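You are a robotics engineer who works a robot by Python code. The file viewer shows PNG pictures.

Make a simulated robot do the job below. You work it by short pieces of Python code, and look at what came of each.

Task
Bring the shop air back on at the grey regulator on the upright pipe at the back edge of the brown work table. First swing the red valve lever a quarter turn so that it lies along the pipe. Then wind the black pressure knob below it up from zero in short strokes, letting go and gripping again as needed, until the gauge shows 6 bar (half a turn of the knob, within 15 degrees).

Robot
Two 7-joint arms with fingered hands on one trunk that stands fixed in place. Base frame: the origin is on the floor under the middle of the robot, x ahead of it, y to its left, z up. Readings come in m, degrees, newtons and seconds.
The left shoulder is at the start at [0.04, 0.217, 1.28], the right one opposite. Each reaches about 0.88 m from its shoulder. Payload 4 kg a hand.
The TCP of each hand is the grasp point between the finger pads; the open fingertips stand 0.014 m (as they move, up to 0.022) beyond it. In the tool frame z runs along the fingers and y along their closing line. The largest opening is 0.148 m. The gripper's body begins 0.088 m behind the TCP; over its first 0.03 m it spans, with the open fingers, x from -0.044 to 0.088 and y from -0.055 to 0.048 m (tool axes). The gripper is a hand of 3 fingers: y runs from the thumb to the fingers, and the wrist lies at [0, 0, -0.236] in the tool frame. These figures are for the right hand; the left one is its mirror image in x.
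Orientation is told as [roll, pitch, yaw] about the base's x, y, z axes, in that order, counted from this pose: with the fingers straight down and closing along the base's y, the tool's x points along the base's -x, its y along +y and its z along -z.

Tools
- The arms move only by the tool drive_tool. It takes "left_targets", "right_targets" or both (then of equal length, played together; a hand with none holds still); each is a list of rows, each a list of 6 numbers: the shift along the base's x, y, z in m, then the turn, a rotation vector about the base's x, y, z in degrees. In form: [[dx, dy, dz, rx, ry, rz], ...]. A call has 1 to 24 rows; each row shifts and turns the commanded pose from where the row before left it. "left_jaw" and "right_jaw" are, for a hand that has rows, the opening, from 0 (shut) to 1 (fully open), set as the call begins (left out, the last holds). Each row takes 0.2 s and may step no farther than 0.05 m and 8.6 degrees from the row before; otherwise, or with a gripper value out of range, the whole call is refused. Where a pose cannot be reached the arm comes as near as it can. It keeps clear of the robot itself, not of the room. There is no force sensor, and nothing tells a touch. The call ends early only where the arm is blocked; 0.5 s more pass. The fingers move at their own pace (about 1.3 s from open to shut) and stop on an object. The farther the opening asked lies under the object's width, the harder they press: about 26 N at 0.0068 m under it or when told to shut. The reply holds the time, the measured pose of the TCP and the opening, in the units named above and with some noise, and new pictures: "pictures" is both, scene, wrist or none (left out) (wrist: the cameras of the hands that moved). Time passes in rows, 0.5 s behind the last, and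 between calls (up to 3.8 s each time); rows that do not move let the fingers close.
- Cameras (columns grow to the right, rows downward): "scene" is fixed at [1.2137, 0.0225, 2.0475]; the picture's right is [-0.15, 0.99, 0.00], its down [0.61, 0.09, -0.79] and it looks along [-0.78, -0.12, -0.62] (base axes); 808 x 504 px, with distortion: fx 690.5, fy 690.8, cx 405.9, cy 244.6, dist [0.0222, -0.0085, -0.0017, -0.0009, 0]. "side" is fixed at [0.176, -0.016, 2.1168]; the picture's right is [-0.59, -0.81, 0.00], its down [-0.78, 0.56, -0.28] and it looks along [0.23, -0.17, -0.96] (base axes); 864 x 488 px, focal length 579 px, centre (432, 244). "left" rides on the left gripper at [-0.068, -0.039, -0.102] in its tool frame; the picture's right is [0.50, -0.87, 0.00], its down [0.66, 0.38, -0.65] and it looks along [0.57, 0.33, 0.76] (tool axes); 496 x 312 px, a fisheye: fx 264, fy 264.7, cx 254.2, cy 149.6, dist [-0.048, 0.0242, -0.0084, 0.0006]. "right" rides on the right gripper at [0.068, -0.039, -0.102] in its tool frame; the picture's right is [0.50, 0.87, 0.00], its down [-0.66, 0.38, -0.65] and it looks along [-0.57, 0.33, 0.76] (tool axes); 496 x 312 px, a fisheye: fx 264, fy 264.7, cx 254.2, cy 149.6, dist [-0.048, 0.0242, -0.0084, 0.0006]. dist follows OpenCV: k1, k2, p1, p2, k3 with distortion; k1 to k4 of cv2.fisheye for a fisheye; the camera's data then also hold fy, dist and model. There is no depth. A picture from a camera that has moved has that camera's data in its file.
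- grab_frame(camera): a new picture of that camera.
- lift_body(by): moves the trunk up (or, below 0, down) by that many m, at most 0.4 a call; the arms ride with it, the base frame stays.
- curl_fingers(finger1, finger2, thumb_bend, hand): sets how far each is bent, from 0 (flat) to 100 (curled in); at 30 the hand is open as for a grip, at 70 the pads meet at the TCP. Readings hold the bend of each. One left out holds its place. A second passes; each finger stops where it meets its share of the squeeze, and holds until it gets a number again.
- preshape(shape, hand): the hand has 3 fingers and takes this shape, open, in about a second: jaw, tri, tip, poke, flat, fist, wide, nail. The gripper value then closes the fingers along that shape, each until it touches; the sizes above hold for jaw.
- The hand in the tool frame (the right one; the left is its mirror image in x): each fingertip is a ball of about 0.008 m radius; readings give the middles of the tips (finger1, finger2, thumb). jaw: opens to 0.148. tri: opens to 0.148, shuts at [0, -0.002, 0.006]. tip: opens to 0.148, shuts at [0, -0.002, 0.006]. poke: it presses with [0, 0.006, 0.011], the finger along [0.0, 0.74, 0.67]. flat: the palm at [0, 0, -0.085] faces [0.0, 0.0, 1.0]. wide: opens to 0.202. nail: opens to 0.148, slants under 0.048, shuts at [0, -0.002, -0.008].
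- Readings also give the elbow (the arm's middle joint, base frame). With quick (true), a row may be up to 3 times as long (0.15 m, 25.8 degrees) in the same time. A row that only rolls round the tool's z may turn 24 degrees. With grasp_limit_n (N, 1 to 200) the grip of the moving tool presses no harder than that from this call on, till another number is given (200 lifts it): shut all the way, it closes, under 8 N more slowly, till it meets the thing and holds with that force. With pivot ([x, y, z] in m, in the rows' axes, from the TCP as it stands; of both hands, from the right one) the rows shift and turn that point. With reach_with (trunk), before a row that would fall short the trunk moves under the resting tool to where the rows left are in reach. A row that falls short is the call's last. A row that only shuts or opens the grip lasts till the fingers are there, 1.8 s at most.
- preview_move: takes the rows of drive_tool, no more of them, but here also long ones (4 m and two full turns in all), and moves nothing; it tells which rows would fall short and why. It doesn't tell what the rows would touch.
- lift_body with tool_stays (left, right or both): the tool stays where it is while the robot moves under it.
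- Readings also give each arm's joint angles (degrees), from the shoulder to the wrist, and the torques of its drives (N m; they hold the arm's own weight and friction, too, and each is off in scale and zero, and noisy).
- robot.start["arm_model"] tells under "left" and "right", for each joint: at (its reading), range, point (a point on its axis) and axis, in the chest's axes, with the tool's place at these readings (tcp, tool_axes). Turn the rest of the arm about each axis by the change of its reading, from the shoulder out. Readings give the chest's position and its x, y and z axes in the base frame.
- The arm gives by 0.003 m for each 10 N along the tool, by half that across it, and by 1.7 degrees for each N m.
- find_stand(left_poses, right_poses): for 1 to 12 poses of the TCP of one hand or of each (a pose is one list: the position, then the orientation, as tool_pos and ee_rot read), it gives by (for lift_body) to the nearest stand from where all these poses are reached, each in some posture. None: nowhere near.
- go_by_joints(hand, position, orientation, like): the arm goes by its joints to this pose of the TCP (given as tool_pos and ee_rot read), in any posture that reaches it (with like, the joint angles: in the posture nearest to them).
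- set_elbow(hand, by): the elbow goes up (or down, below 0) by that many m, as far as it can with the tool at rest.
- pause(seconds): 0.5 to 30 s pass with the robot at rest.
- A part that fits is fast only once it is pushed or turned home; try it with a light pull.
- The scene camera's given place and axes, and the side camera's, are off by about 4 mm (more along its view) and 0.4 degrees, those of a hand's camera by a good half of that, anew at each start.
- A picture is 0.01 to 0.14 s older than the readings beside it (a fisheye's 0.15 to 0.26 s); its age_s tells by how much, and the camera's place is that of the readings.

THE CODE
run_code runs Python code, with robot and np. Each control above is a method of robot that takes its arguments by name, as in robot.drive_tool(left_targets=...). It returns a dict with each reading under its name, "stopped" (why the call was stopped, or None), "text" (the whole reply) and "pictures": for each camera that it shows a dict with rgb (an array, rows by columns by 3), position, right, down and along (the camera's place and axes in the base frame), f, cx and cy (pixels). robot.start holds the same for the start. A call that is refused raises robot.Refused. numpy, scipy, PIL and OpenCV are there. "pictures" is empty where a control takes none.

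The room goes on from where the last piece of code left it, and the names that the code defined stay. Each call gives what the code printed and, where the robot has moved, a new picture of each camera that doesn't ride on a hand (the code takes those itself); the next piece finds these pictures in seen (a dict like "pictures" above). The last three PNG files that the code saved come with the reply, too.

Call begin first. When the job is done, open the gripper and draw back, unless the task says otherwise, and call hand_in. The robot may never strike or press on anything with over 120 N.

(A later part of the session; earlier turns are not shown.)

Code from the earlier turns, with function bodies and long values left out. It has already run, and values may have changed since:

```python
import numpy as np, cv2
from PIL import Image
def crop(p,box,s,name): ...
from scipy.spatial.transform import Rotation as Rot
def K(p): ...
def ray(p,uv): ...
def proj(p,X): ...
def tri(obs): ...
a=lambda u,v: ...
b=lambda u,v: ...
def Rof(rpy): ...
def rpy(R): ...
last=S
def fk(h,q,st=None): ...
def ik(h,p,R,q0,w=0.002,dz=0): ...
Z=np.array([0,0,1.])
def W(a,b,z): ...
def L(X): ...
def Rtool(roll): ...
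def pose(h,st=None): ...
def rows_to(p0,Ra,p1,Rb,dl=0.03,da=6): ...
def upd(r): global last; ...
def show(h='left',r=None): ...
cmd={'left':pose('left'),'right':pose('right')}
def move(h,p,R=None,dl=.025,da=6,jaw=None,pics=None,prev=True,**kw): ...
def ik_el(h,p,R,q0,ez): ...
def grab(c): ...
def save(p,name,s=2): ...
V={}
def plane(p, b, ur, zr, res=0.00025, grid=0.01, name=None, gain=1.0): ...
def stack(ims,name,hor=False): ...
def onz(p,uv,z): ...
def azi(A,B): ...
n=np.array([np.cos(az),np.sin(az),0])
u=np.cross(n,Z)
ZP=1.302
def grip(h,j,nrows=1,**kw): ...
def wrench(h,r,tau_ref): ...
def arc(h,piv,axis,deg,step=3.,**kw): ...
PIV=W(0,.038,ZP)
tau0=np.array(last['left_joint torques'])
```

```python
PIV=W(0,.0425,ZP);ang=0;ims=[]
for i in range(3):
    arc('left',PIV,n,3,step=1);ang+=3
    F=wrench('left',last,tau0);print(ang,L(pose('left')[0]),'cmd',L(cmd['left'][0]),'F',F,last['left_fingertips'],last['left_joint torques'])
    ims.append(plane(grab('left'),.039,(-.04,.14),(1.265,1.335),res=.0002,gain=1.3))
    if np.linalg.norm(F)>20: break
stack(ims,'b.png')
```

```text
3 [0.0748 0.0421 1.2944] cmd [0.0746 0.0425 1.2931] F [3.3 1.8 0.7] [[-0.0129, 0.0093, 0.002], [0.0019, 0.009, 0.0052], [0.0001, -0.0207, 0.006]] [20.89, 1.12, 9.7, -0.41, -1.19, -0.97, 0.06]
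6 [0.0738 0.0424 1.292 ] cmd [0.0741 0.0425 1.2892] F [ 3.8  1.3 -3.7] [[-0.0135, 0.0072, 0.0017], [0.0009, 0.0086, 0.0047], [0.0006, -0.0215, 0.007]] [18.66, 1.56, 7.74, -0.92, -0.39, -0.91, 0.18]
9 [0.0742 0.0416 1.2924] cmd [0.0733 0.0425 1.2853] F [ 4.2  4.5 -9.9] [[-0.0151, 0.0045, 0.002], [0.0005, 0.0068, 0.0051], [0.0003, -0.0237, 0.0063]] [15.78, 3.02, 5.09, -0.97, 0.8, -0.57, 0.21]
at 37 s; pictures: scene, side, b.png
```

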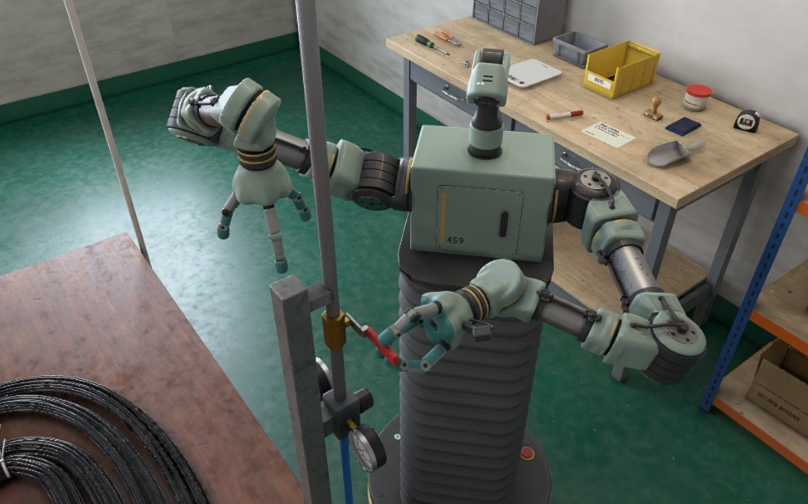

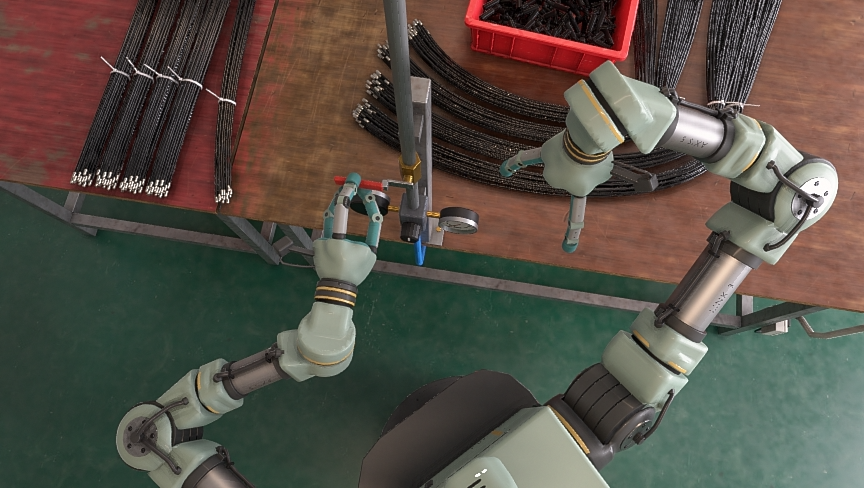

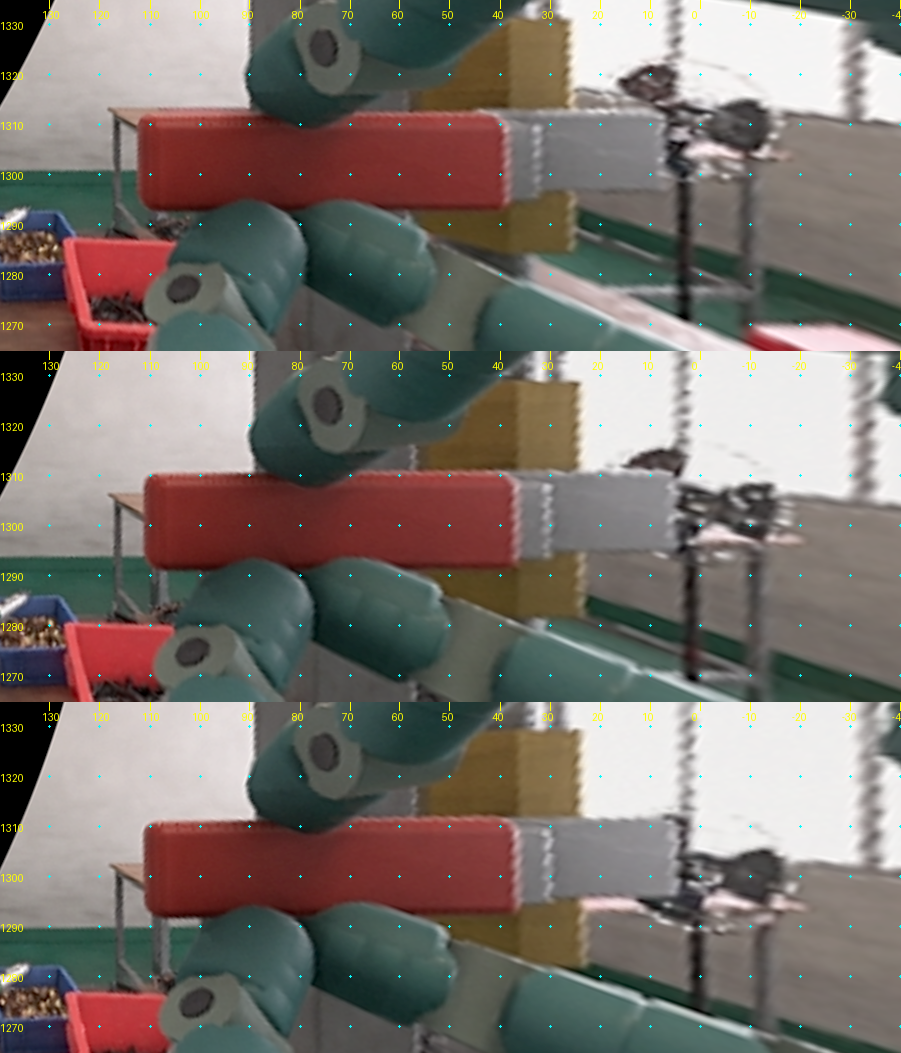

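```python
ims=[]
for i in range(3):
    arc('left',PIV,n,2.5,step=1);ang+=2.5
    F=wrench('left',last,tau0);print(ang,L(pose('left')[0]),'cmd',L(cmd['left'][0]),'F',F,last['left_fingertips'],last['left_joint torques'])
    ims.append(plane(grab('left'),.039,(-.04,.14),(1.265,1.335),res=.0002,gain=1.3))
    if np.linalg.norm(F)>17: break
stack(ims,'b.png')
```

```text
11.5 [0.073  0.0436 1.2906] cmd [0.0725 0.0425 1.2821] F [  4.1   5.1 -15.7] [[-0.0154, 0.0037, 0.0019], [0.0001, 0.0058, 0.0045], [0.0005, -0.0236, 0.0058]] [12.55, 2.92, 2.82, -1.02, 1.94, -0.61, 0.3]
at 38 s; pictures: scene, side, b.png
```

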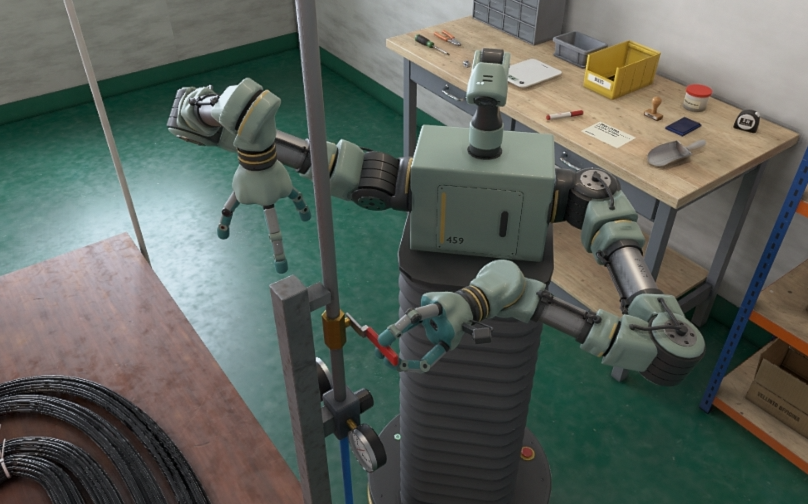

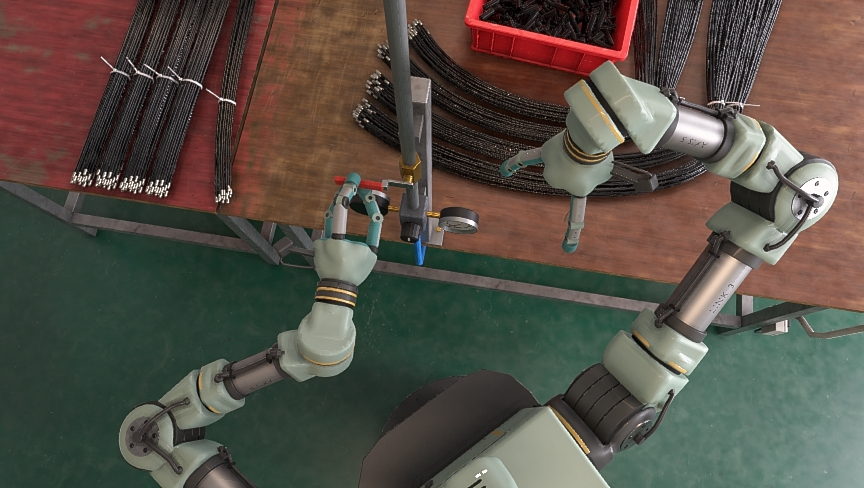

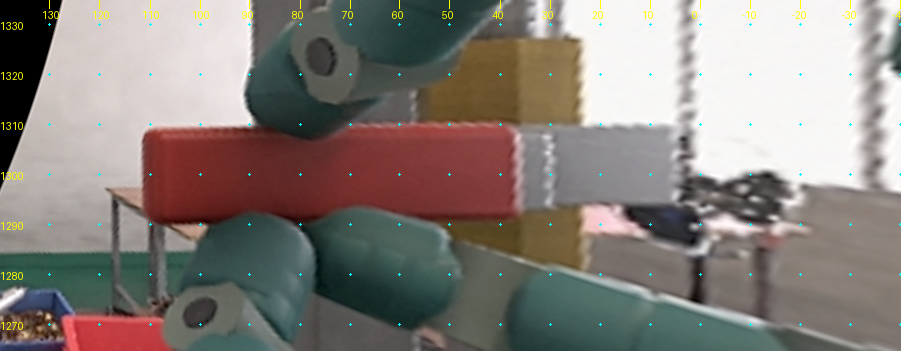

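```python
arc('left',PIV,n,-ang,step=2);ang=0
F=wrench('left',last,tau0);print(ang,L(pose('left')[0]),'cmd',L(cmd['left'][0]),'F',F,last['left_fingertips'],last['left_joint torques'])
ims=[plane(grab('left'),.039,(-.04,.14),(1.275,1.345),res=.0002,gain=1.3)]
for i in range(3):
    arc('left',PIV,n,-3,step=1);ang-=3
    F=wrench('left',last,tau0);print(ang,L(pose('left')[0]),'cmd',L(cmd['left'][0]),'F',F,last['left_fingertips'],last['left_joint torques'])
    ims.append(plane(grab('left'),.039,(-.04,.14),(1.275,1.345),res=.0002,gain=1.3))
    if np.linalg.norm(F)>16: break
stack(ims,'b.png')
```

```text
0 [0.0752 0.0415 1.2961] cmd [0.075  0.0425 1.297 ] F [3.2 2.2 7. ] [[-0.0122, 0.0079, 0.002], [0.0014, 0.0077, 0.005], [0.0001, -0.0224, 0.0055]] [25.33, 1.7, 12.04, -0.53, -2.3, -0.93, -0.1]
-3 [0.075  0.0424 1.2992] cmd [0.0752 0.0425 1.3009] F [ 2.2 -2.2  7.6] [[-0.0122, 0.0079, 0.002], [0.0017, 0.0078, 0.0059], [-0.0001, -0.0208, 0.0054]] [25.4, 0.24, 12.2, -0.97, -2.35, -0.98, -0.08]
-6 [0.0757 0.0409 1.3045] cmd [0.0751 0.0425 1.3049] F [ 2.9 -1.7  8.4] [[-0.0122, 0.0079, 0.002], [0.0021, 0.0081, 0.0058], [-0.0001, -0.0208, 0.0054]] [25.76, 1.26, 12.44, -1.45, -2.64, -0.97, -0.03]
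-9 [0.0752 0.0414 1.3094] cmd [0.0749 0.0425 1.3088] F [ 3.4 -2.3  8.7] [[-0.0122, 0.0079, 0.002], [0.0021, 0.0081, 0.0058], [-0.0001, -0.0208, 0.0054]] [25.9, 1.03, 12.69, -1.65, -2.61, -1.35, -0.02]
at 43 s; pictures: scene, side, b.png
```

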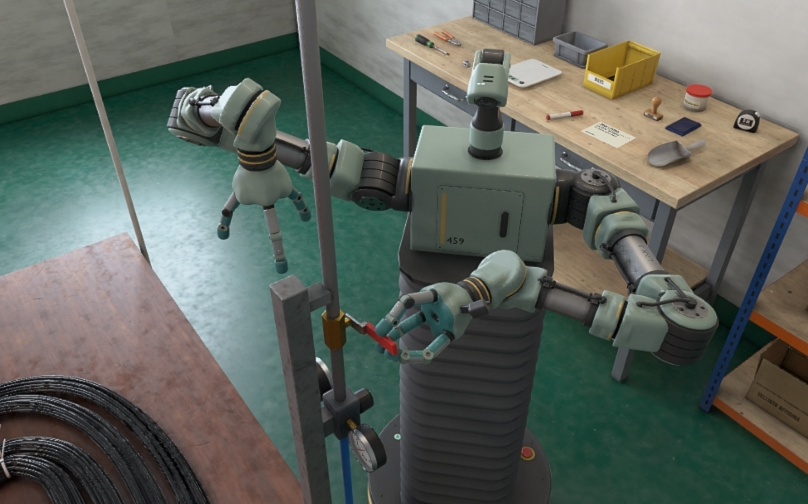

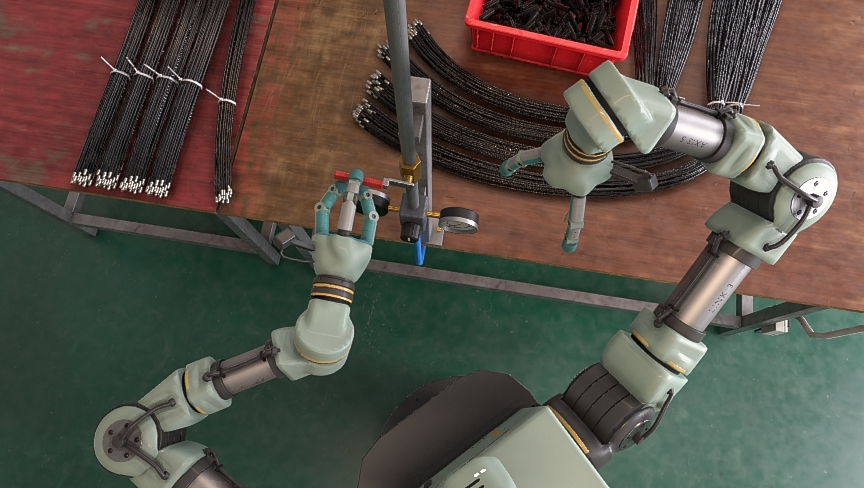

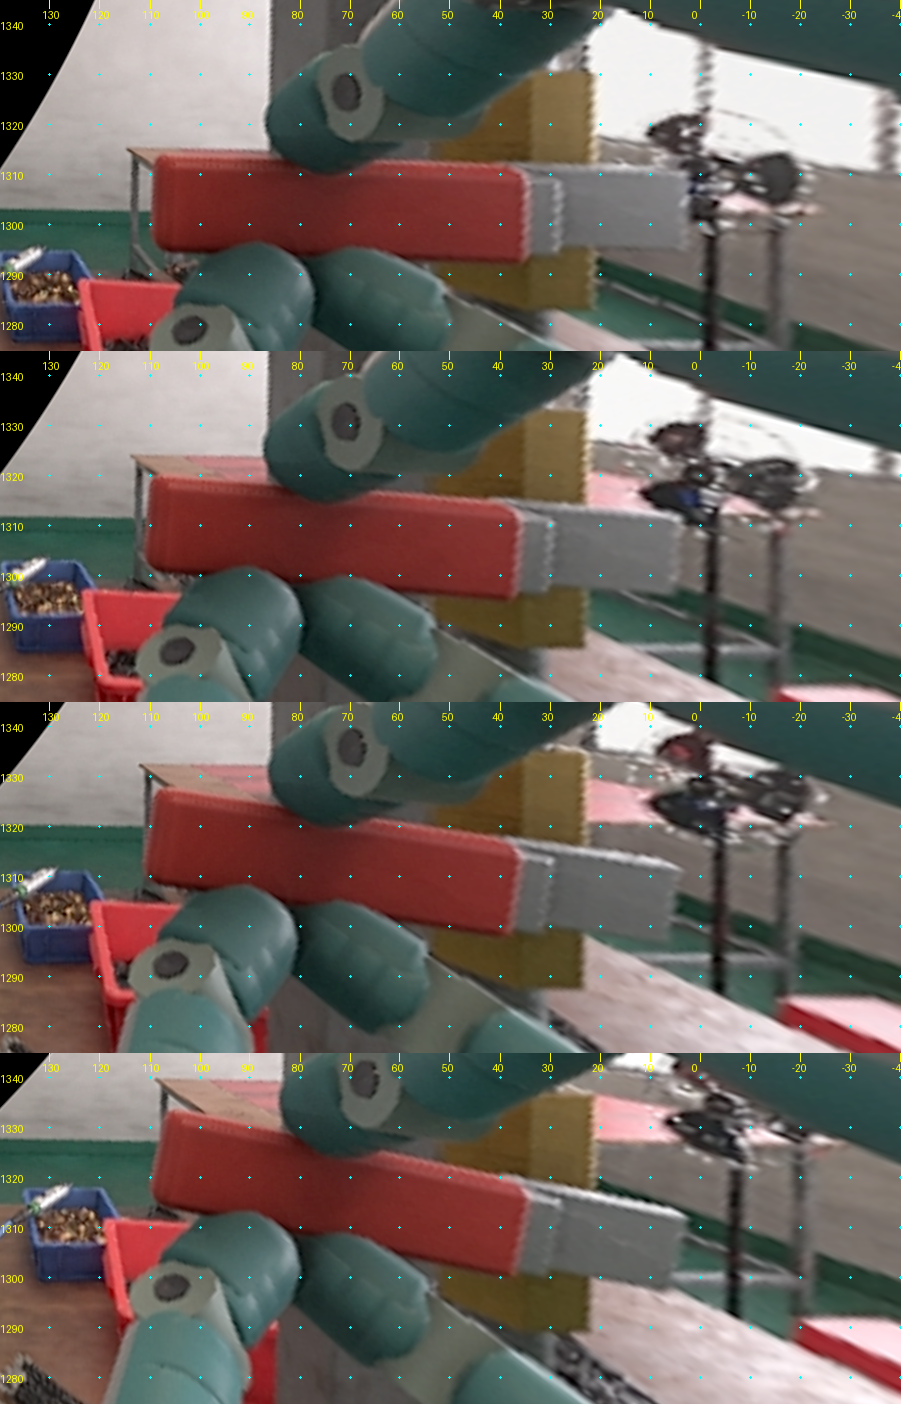

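```python
def arcrows(h,piv,axis,deg,step=4.):
    p0,Ra=cmd[h];N=int(np.ceil(abs(deg)/step));rows=[];pp=p0
    for i in range(1,N+1):
        Ri=Rot.from_rotvec(axis*np.radians(deg*i/N)).as_matrix();p=piv+Ri@(p0-piv)
        rows.append(list(map(float,np.r_[p-pp,axis*deg/N])));pp=p
    return rows
print(robot.preview_move(left_targets=arcrows('left',PIV,n,-83))['text'])
def status():
    F=wrench('left',last,tau0);print(ang,L(pose('left')[0]),'cmd',L(cmd['left'][0]),'F',F,last['left_fingertips'],'q',last['left_joint angles'],last['left_joint torques']);return F
for d in (-16,-20):
    arc('left',PIV,n,d,step=3);ang+=d
    if np.linalg.norm(status())>20: break
V['l9']=grab('left')
plane(V['l9'],.039,(-.04,.14),(1.275,1.425),res=.0002,gain=1.3,name='b.png')
```

```text
every row is in reach
left fingertips at the last pose, as now bent (base frame): [[0.473, -0.16, 1.391], [0.475, -0.162, 1.376], [0.455, -0.182, 1.377]]
-25 [0.0716 0.0421 1.3278] cmd [0.0701 0.0425 1.3292] F [ 4.3 -5.1 10.1] [[-0.0122, 0.0079, 0.002], [0.0025, 0.008, 0.0058], [-0.0001, -0.0208, 0.0054]] q [98.6, 22.7, -87.8, 127.2, 28.4, -69.7, -95.0] [25.93, 2.23, 13.04, -3.46, -2.92, -1.51, -0.02]
-45 [0.0571 0.0422 1.3501] cmd [0.0566 0.0425 1.3515] F [ 4.2 -3.5 13.7] [[-0.0123, 0.0086, 0.0031], [0.0037, 0.0085, 0.0062], [-0.0001, -0.0208, 0.0054]] q [108.3, 21.1, -93.5, 127.2, 30.2, -69.7, -107.0] [27.54, 3.33, 14.07, -4.23, -3.55, -2.01, 0.01]
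at 46 s; pictures: scene, side, b.png
```

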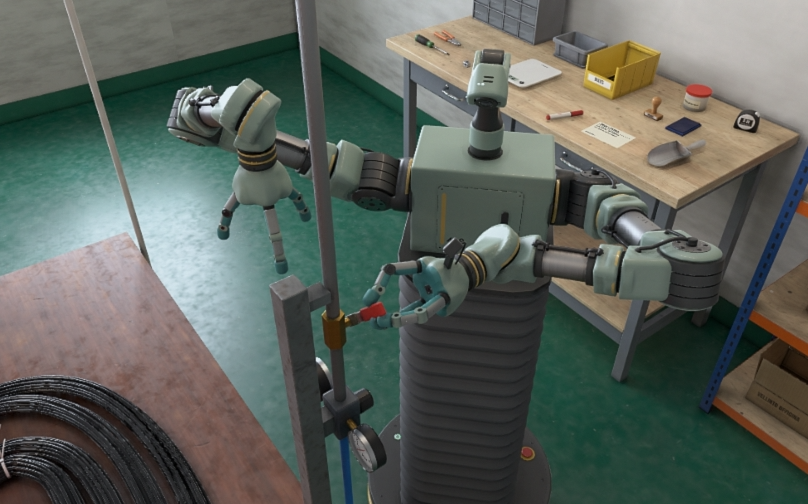

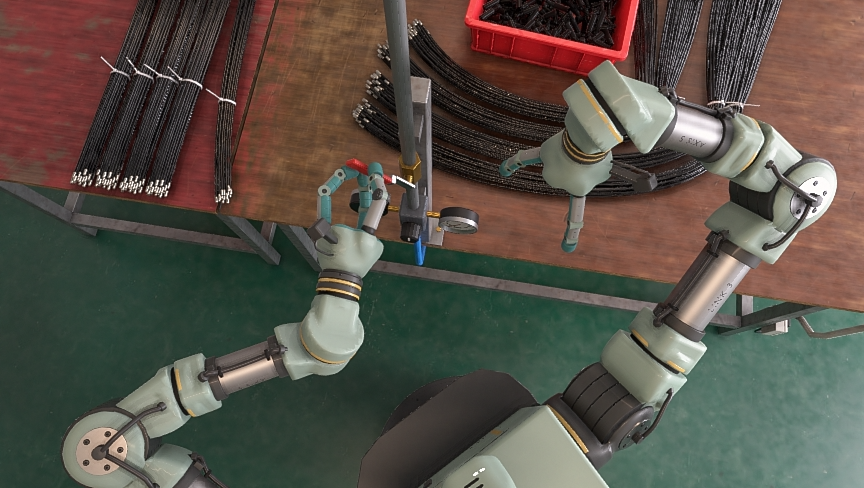

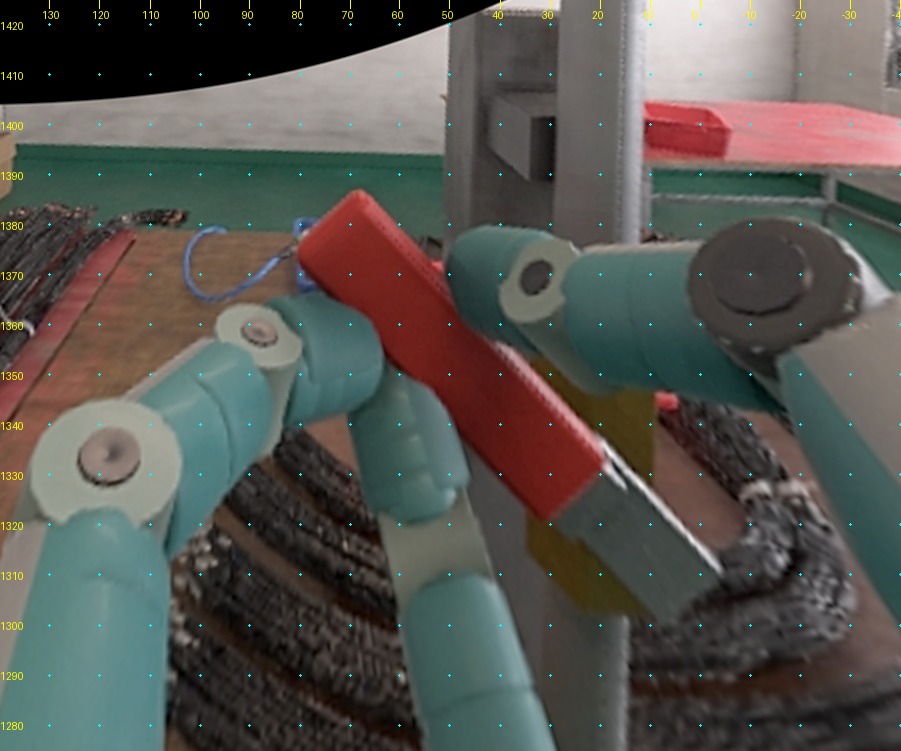

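```python
move('left',cmd['left'][0]-0.002*Z);PIV=PIV-0.002*Z;status()
for d in (-20,-18):
    arc('left',PIV,n,d,step=3);ang+=d
    if np.linalg.norm(status())>22: break
V['l10']=grab('left')
plane(V['l10'],.039,(-.07,.07),(1.275,1.425),res=.0002,gain=1.3,name='b.png')
```

```text
-45 [0.057  0.0423 1.35  ] cmd [0.0566 0.0425 1.3495] F [ 4.8 -2.5 10.7] [[-0.0123, 0.0086, 0.0031], [0.0037, 0.0085, 0.0062], [-0.0001, -0.0208, 0.0054]] q [108.2, 21.1, -93.5, 127.2, 30.0, -69.8, -107.0] [25.1, 3.24, 13.24, -3.57, -3.02, -1.94, 0.11]
-65 [0.0378 0.0427 1.3665] cmd [0.0362 0.0425 1.3659] F [ 0.4 -9.8 10.3] [[-0.0123, 0.0086, 0.0031], [0.0037, 0.0085, 0.0062], [-0.0001, -0.0208, 0.0054]] q [116.9, 17.6, -98.8, 127.3, 31.9, -71.6, -117.6] [25.1, 0.45, 12.59, -4.06, -2.94, -1.47, -0.05]
-83 [0.0173 0.043  1.3739] cmd [0.0141 0.0425 1.3738] F [ -0.5 -10.    7.2] [[-0.0118, 0.0075, 0.0021], [0.0037, 0.0085, 0.0062], [-0.0001, -0.0208, 0.0054]] q [124.1, 13.7, -103.4, 127.5, 32.9, -73.3, -126.8] [22.68, 0.4, 11.46, -3.5, -2.52, -1.02, -0.08]
at 50 s; pictures: scene, side, b.png
```

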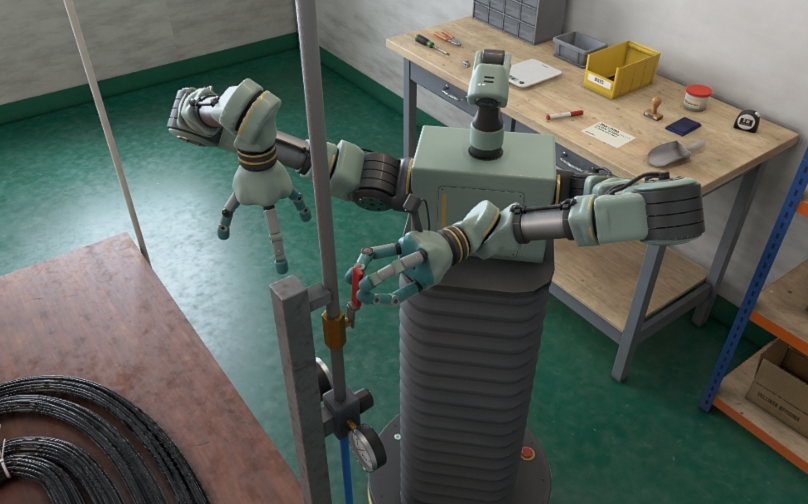

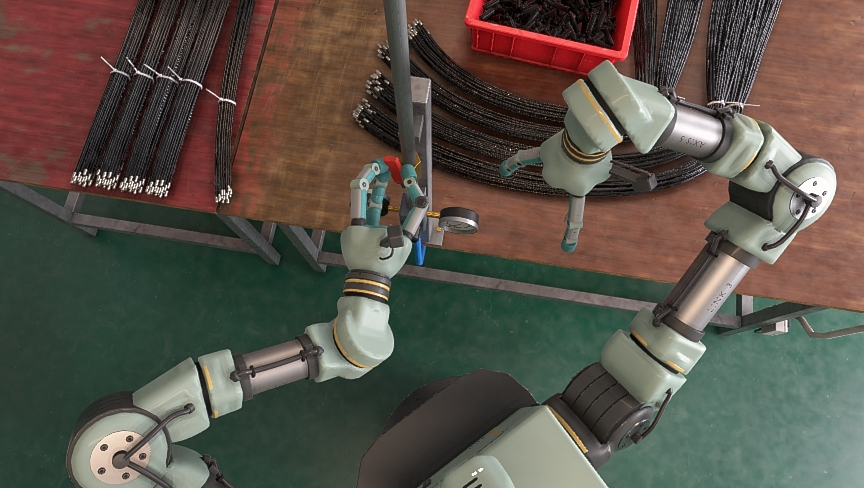

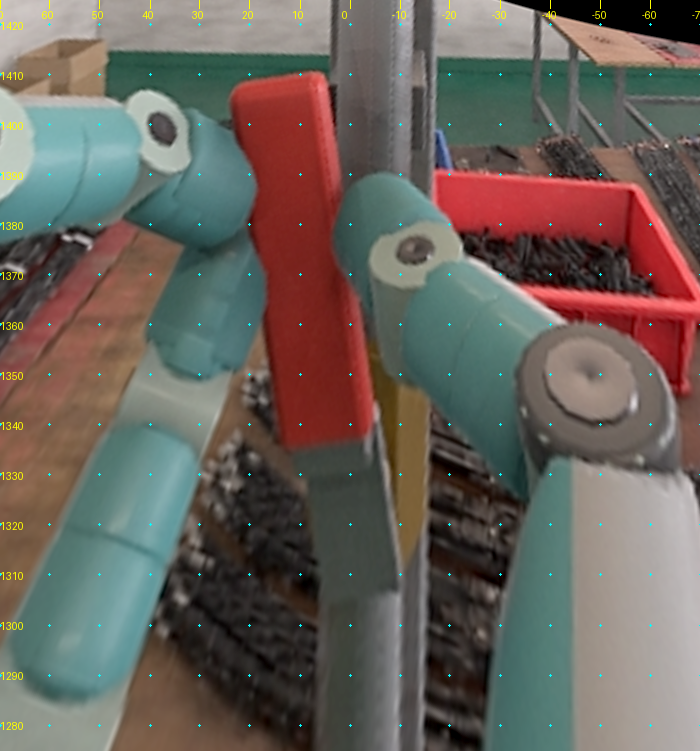

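```python
ims=[]
for d in (-6,-2.5):
    arc('left',PIV,n,d,step=1.5);ang+=d
    status();ims.append(plane(grab('left'),.039,(-.04,.04),(1.275,1.425),res=.0002,gain=1.3))
stack(ims,'b.png',True)
```

```text
-89 [0.01   0.0427 1.3763] cmd [0.0063 0.0425 1.3749] F [-0.6 -9.4  9. ] [[-0.0118, 0.0075, 0.0021], [0.0037, 0.0085, 0.0062], [-0.0001, -0.0208, 0.0054]] q [126.5, 12.1, -104.9, 127.6, 33.2, -74.0, -129.7] [23.25, 0.94, 11.89, -3.81, -2.91, -1.39, -0.09]
-91.5 [0.0068 0.0413 1.3767] cmd [0.003  0.0425 1.3751] F [-0.5 -9.   6.6] [[-0.0118, 0.0075, 0.0021], [0.0037, 0.0085, 0.0062], [-0.0001, -0.0208, 0.0054]] q [127.4, 11.4, -105.5, 127.6, 33.5, -74.2, -130.8] [21.91, 0.48, 10.93, -3.03, -2.5, -1.11, -0.08]
at 52 s; pictures: scene, side, b.png
```

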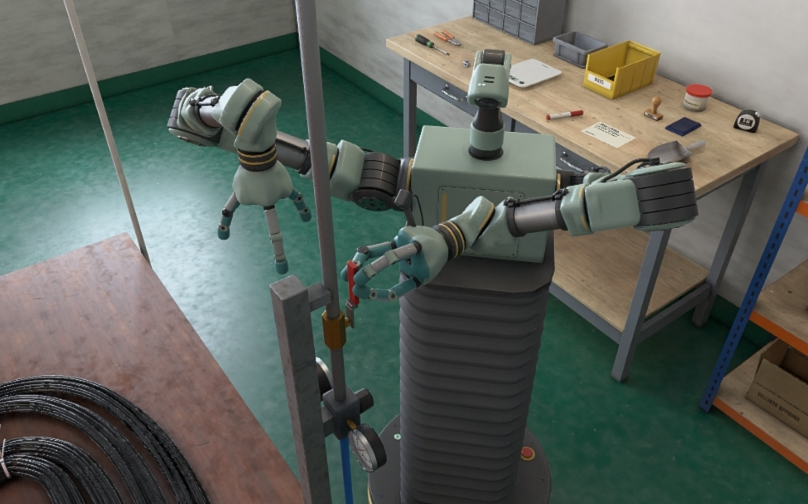

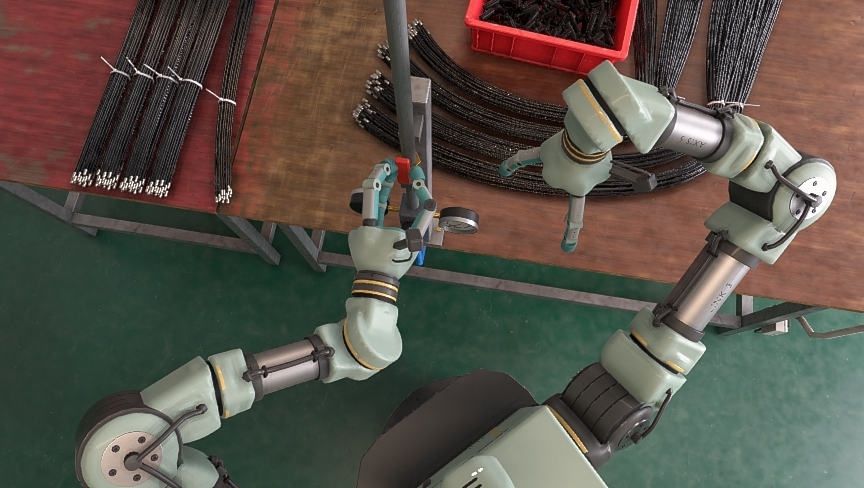

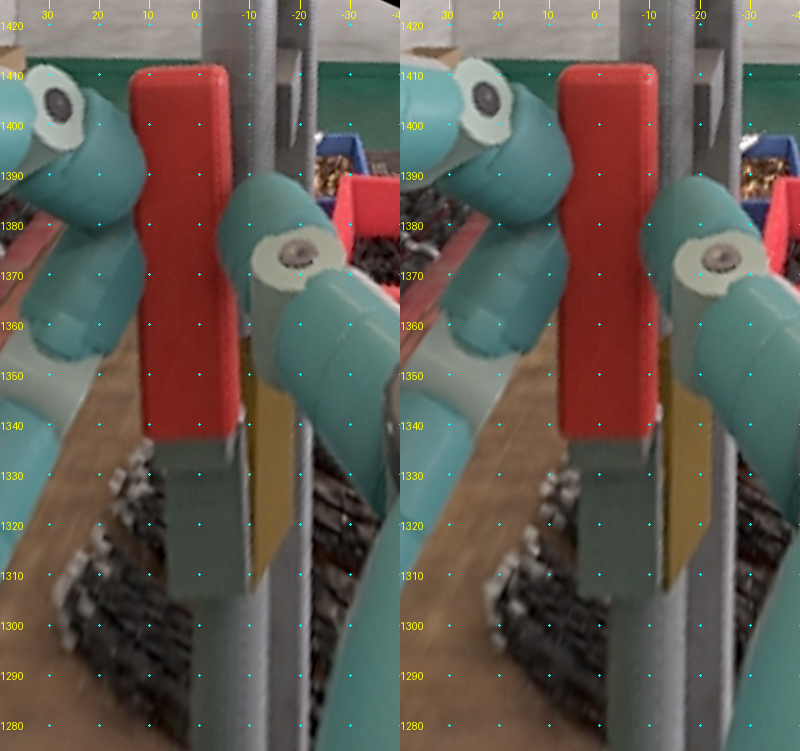

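```python
grip('left',0.45);show()
move('left',cmd['left'][0]+0.04*n,dl=.01);show()
V['l11']=grab('left')
plane(V['l11'],.039,(-.05,.05),(1.275,1.425),res=.0002,gain=1.3,name='b.png')
```

```text
left L [0.0054 0.0429 1.3766] rpy [82.8, -88.7, -127.8] w 0.0679 bend [52.0, 52.0, 52.0] 
  q [127.3, 11.4, -105.6, 127.6, 33.4, -74.3, -130.9] tau [17.72, 1.74, 7.22, -3.28, -0.7, -0.68, 0.13] t 53.6
left L [0.0059 0.0827 1.3759] rpy [84.9, -88.7, -130.0] w 0.0672 bend [52.0, 52.0, 52.0] 
  q [129.1, 14.7, -104.9, 135.5, 36.2, -79.4, -128.4] tau [17.3, 1.42, 7.04, -3.07, -0.7, -0.67, 0.12] t 55.1
at 55 s; pictures: scene, side, b.png
```

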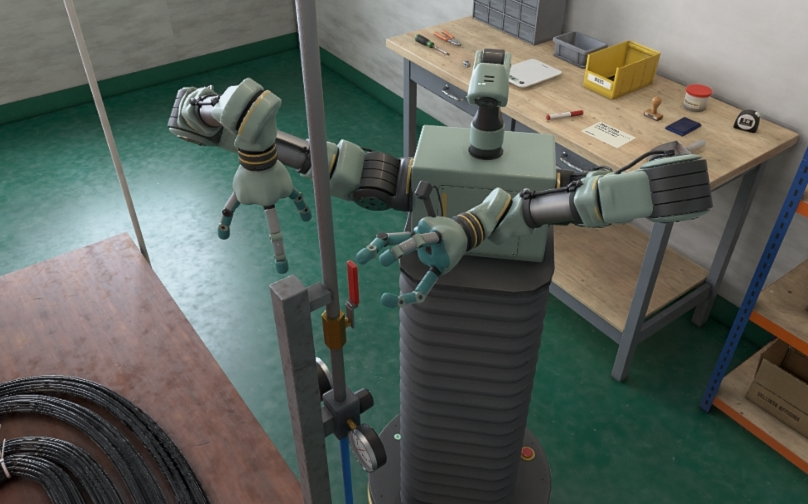

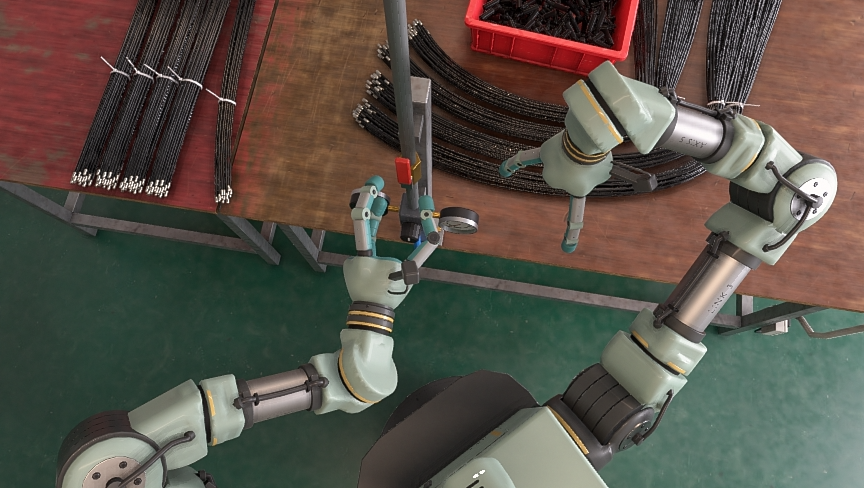

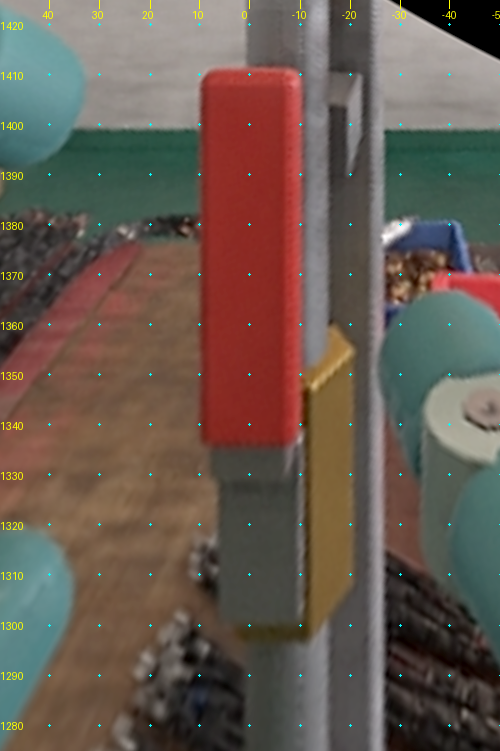

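```python
move('left',W(.05,.085,1.25),Rtool(200));show();print(last['left_elbow'])
move('left',W(.0,.095,1.105),Rtool(180),jaw=0.7);upd(robot.pause(seconds=.5));show();print(last['left_elbow'])
V['k1']=grab('left');save(V['k1'],'a.png',2.5)
plane(V['k1'],.052,(-.04,.04),(1.065,1.145),res=.0001,gain=1.6,name='b.png')
plane(V['k1'],.012,(-.13,-.04),(1.06,1.15),res=.0001,gain=1.3,name='c.png')
```

```text
left L [0.0508 0.0842 1.2519] rpy [-89.9, -19.9, 44.8] w 0.0672 bend [52.0, 52.0, 52.0] 
  q [87.5, 23.3, -92.4, 137.8, 19.2, -82.3, -85.8] tau [19.5, -0.94, 8.48, 0.8, -0.89, -0.44, 0.07] t 58.1
[0.3857, 0.3332, 1.2578]
left L [-0.0011  0.096   1.1045] rpy [-89.9, -0.2, 44.8] w 0.1009 bend [42.0, 42.0, 43.0] 
  q [60.2, 18.6, -98.7, 132.1, -7.6, -81.7, -73.1] tau [17.88, -1.14, 7.47, 3.84, -0.92, -0.3, 0.05] t 60.5
[0.3428, 0.307, 1.095]
at 60 s; pictures: scene, side, a.png, b.png, c.png
```

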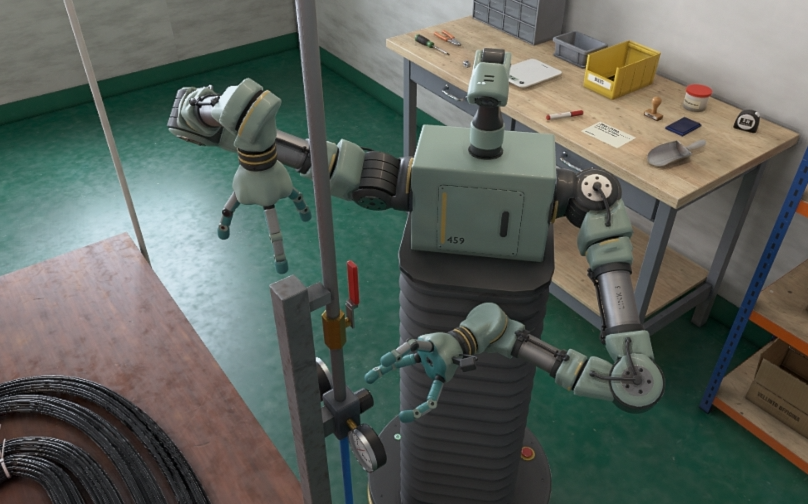

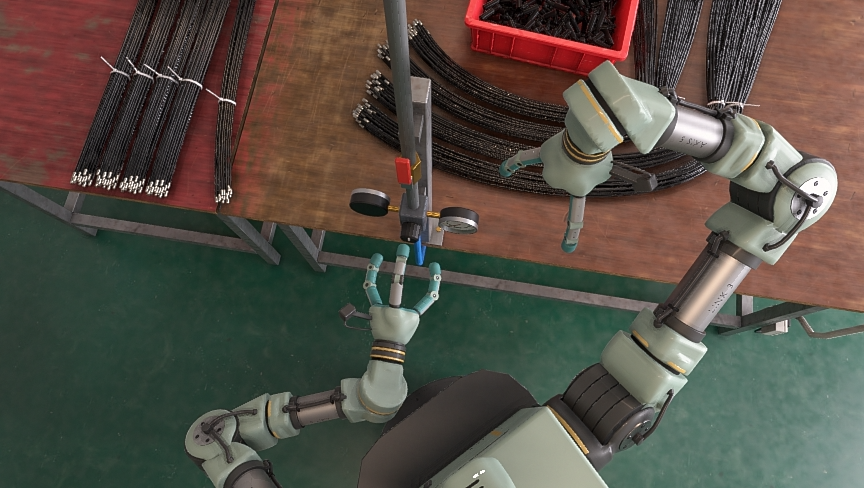

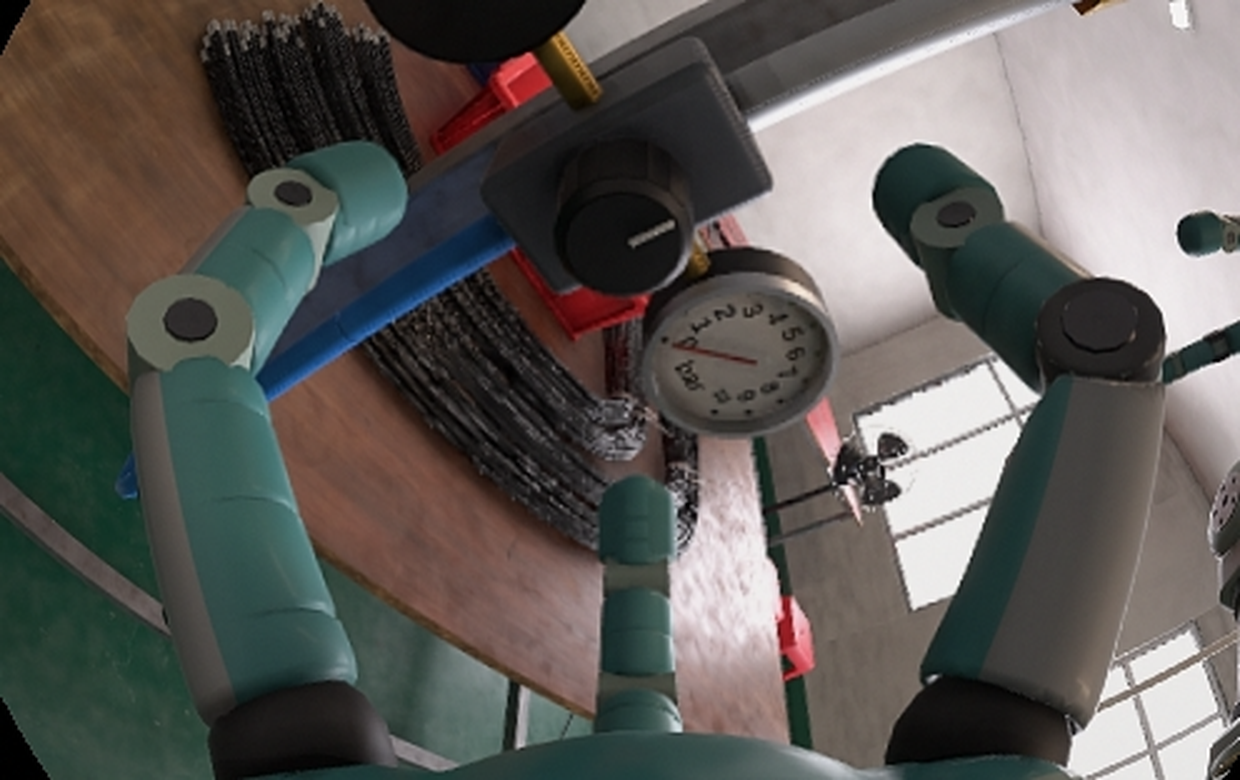

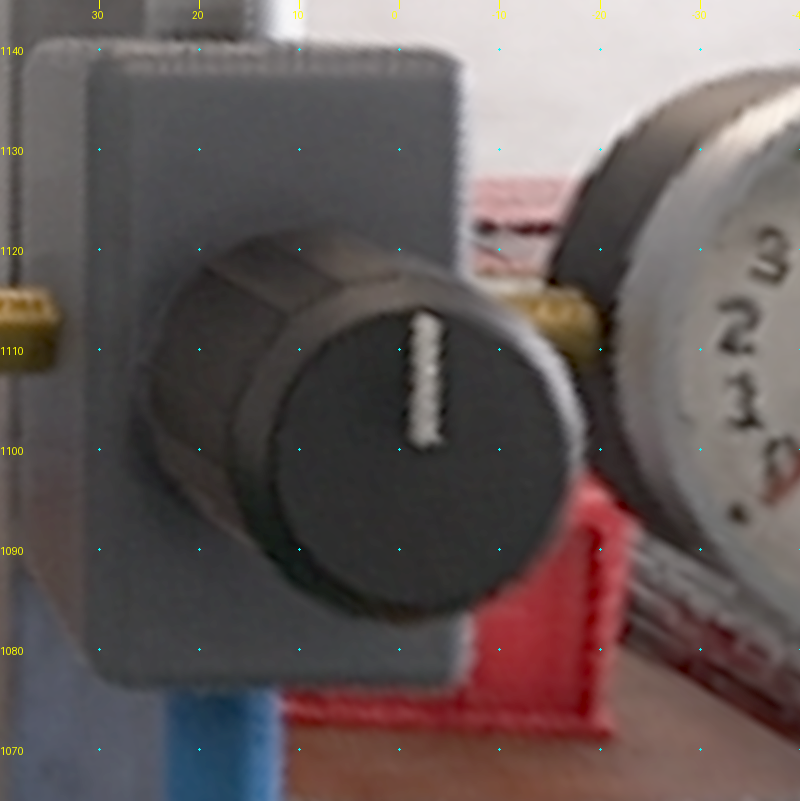

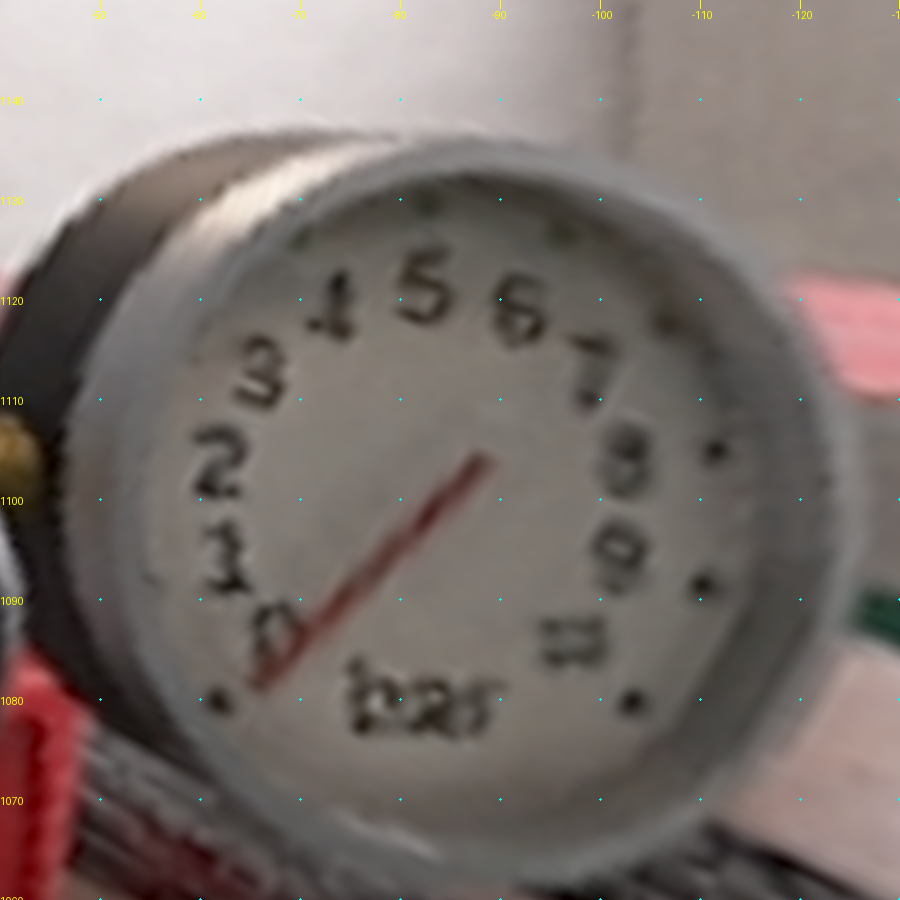

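```python
keys=['k1']
for nm,roll,nn in (('k2',120,.085),('k3',240,.085),('k4',150,.075)):
    move('left',W(0,nn,1.102),Rtool(roll),da=8);upd(robot.pause(seconds=.5));show()
    V[nm]=grab('left');keys.append(nm)
ims=[plane(V[k],.055,(-.03,.03),(1.072,1.132),res=.000125,gain=1.6) for k in keys]
stack([np.hstack([np.array(i) for i in ims[:2]]),np.hstack([np.array(i) for i in ims[2:]])],'b.png')
for k in keys: print(k,L(V[k]['position']))
```

```text
left L [0.0021 0.0863 1.1022] rpy [-90.4, 60.1, 44.5] w 0.1009 bend [42.0, 42.0, 43.0] 
  q [42.5, 17.5, -79.1, 130.1, -6.9, -67.5, -38.5] tau [15.31, -1.44, 6.37, 4.77, -0.83, 0.05, 0.01] t 63.0
left L [0.0016 0.0866 1.103 ] rpy [-90.1, -59.9, 44.9] w 0.1009 bend [42.0, 42.0, 43.0] 
  q [77.5, 12.7, -117.0, 130.1, -3.7, -94.6, -107.5] tau [18.26, -1.53, 7.8, 2.65, -0.99, -0.53, 0.09] t 66.9
left L [0.002  0.0754 1.1018] rpy [-90.4, 29.8, 44.7] w 0.1009 bend [42.0, 42.0, 43.0] 
  q [52.7, 17.5, -89.3, 128.0, -8.4, -72.7, -54.3] tau [16.55, -1.54, 7.4, 4.23, -0.91, -0.14, 0.03] t 70.3
k1 [0.0684 0.1974 1.1437]
k2 [0.0709 0.1866 1.0641]
k3 [0.0037 0.1869 1.1808]
k4 [0.0809 0.1771 1.1012]
at 70 s; pictures: scene, side, b.png
```

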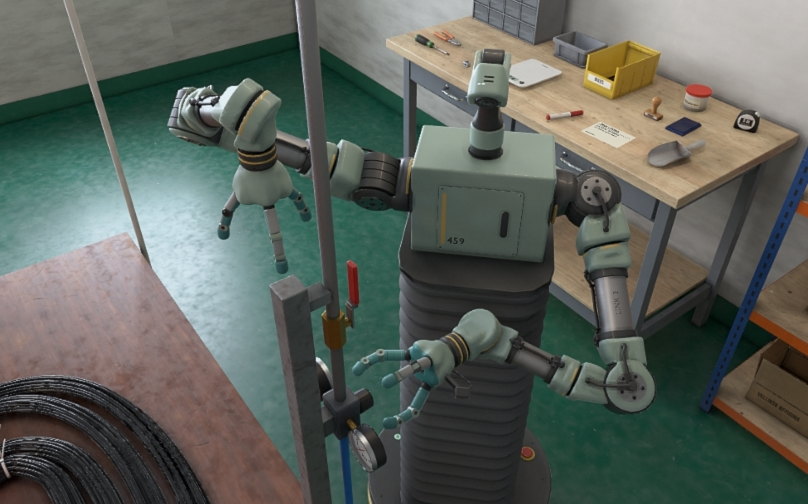

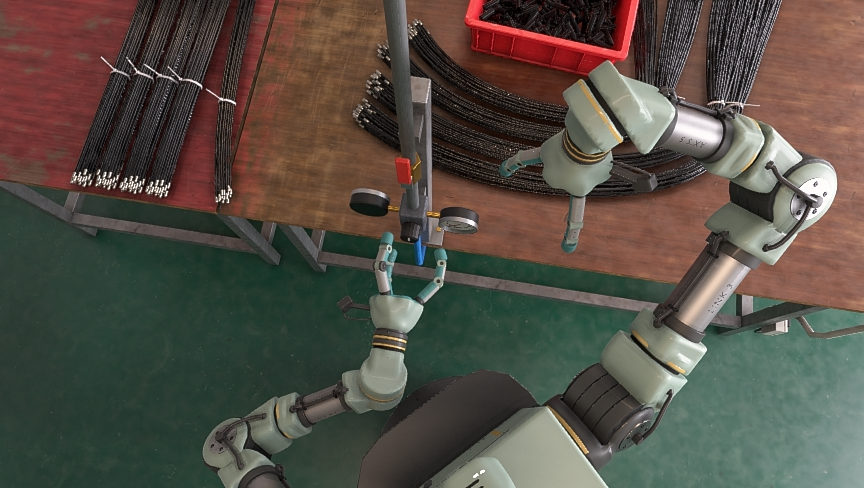

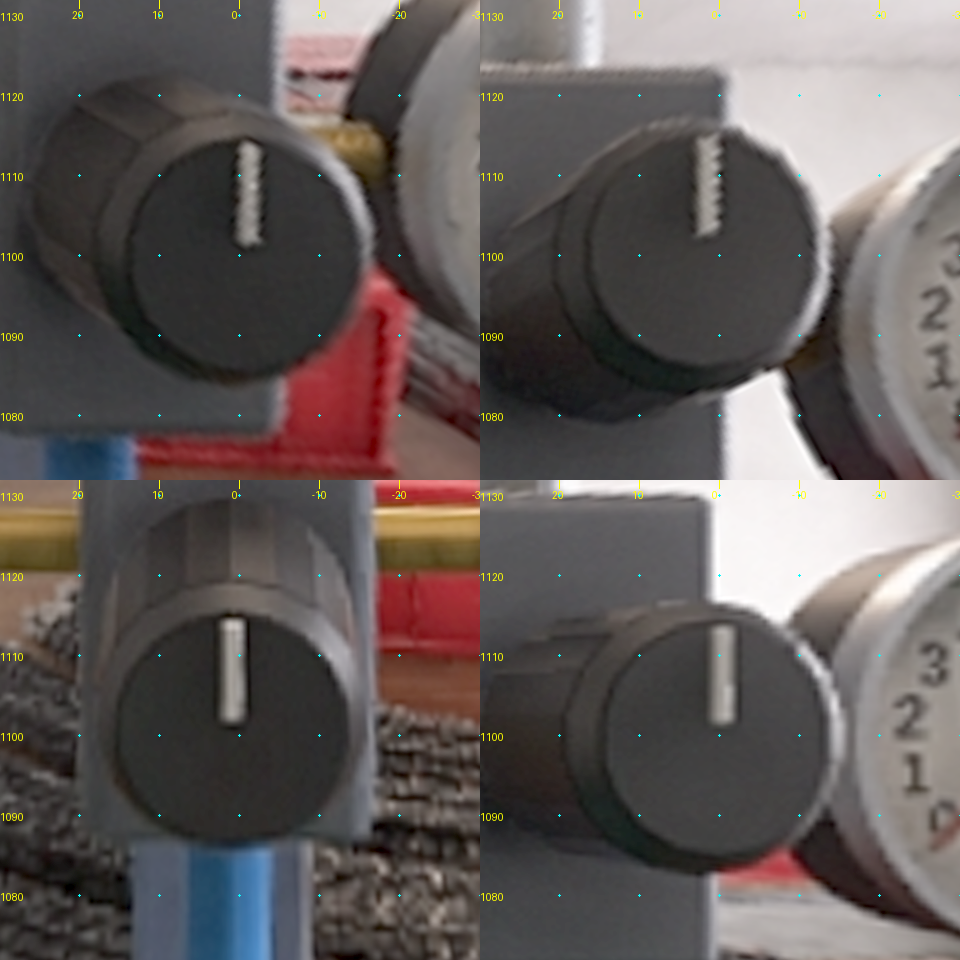

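```python
from scipy import ndimage as ndi
def pca_ang(mask,wt,ref=None):
    ys,xs=np.nonzero(mask);w=wt[mask];c=np.array([np.average(xs,weights=w),np.average(ys,weights=w)])
    d=np.c_[xs,ys]-c;ev,evec=np.linalg.eigh((d*w[:,None]).T@d);v=evec[:,1]
    if ref is not None and v@(c-ref)<0: v=-v
    return np.degrees(np.arctan2(v[0],-v[1])),c
def mark(p):
    im=np.array(plane(p,.055,(-.02,.02),(1.0805,1.1205),res=.0001,grid=0)).astype(float)
    g_=im.min(2);yy,xx=np.mgrid[:g_.shape[0],:g_.shape[1]];rr=np.hypot(xx-200,yy-200)
    bg=np.median(g_[rr<110]);pk=g_[rr<100].max()
    m=(g_>(bg+pk)/2)&(rr<150);lab,N=ndi.label(m)
    k=np.argmax([((lab==i)&(rr<100)).sum() for i in range(1,N+1)])+1
    return round(pca_ang(lab==k,g_-bg,np.array([200,200]))[0],1)
def needle(p):
    im=np.array(plane(p,.012,(-.113,-.053),(1.0705,1.1305),res=.0001,grid=0)).astype(float)
    red=(im[...,0]-im[...,1])/(im[...,0]+im[...,1]+1);yy,xx=np.mgrid[:red.shape[0],:red.shape[1]];rr=np.hypot(xx-300,yy-300)
    bg=np.median(red[rr<200]);pk=np.percentile(red[rr<200],99.5)
    m=(red>bg+.45*(pk-bg))&(rr<280);lab,N=ndi.label(ndi.binary_dilation(m,iterations=8))
    k=np.argmax([((lab==i)&m&(rr<200)).sum() for i in range(1,N+1)])+1
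    a_,c=pca_ang((lab==k)&m,red-bg,np.array([300,300]));return round(a_,1),round((a_+135)/27,2)
for k in keys:
    try: print(k,mark(V[k]),needle(V[k]))
    except Exception as e: print(k,e)
KN=W(-.0015,.046,1.1005)
move('left',KN+.022*n,Rtool(157.5),jaw=0.42);upd(robot.pause(seconds=.5))
move('left',KN,dl=.006);show();tau0=np.array(last['left_joint torques'])
V['k5']=grab('left');V['r5']=grab('right')
stack([Image.fromarray(V[k]['rgb']).resize((992,624),Image.LANCZOS) for k in('k5','r5')],'a.png')
```

```text
k1 0.3 (np.float64(-134.2), np.float64(0.03))
k2 0.4 (np.float64(-134.8), np.float64(0.01))
k3 0.3 (np.float64(-135.3), np.float64(-0.01))
k4 -0.9 (np.float64(-134.3), np.float64(0.03))
left L [-0.0008  0.0455  1.1013] rpy [-90.0, 22.3, 44.9] w 0.0622 bend [54.0, 53.0, 53.0] 
  q [55.7, 14.6, -91.3, 122.0, -9.2, -70.9, -58.2] tau [18.56, -2.99, 7.88, 3.37, -0.85, -0.12, 0.06] t 73.1
at 73 s; pictures: scene, side, a.png
```

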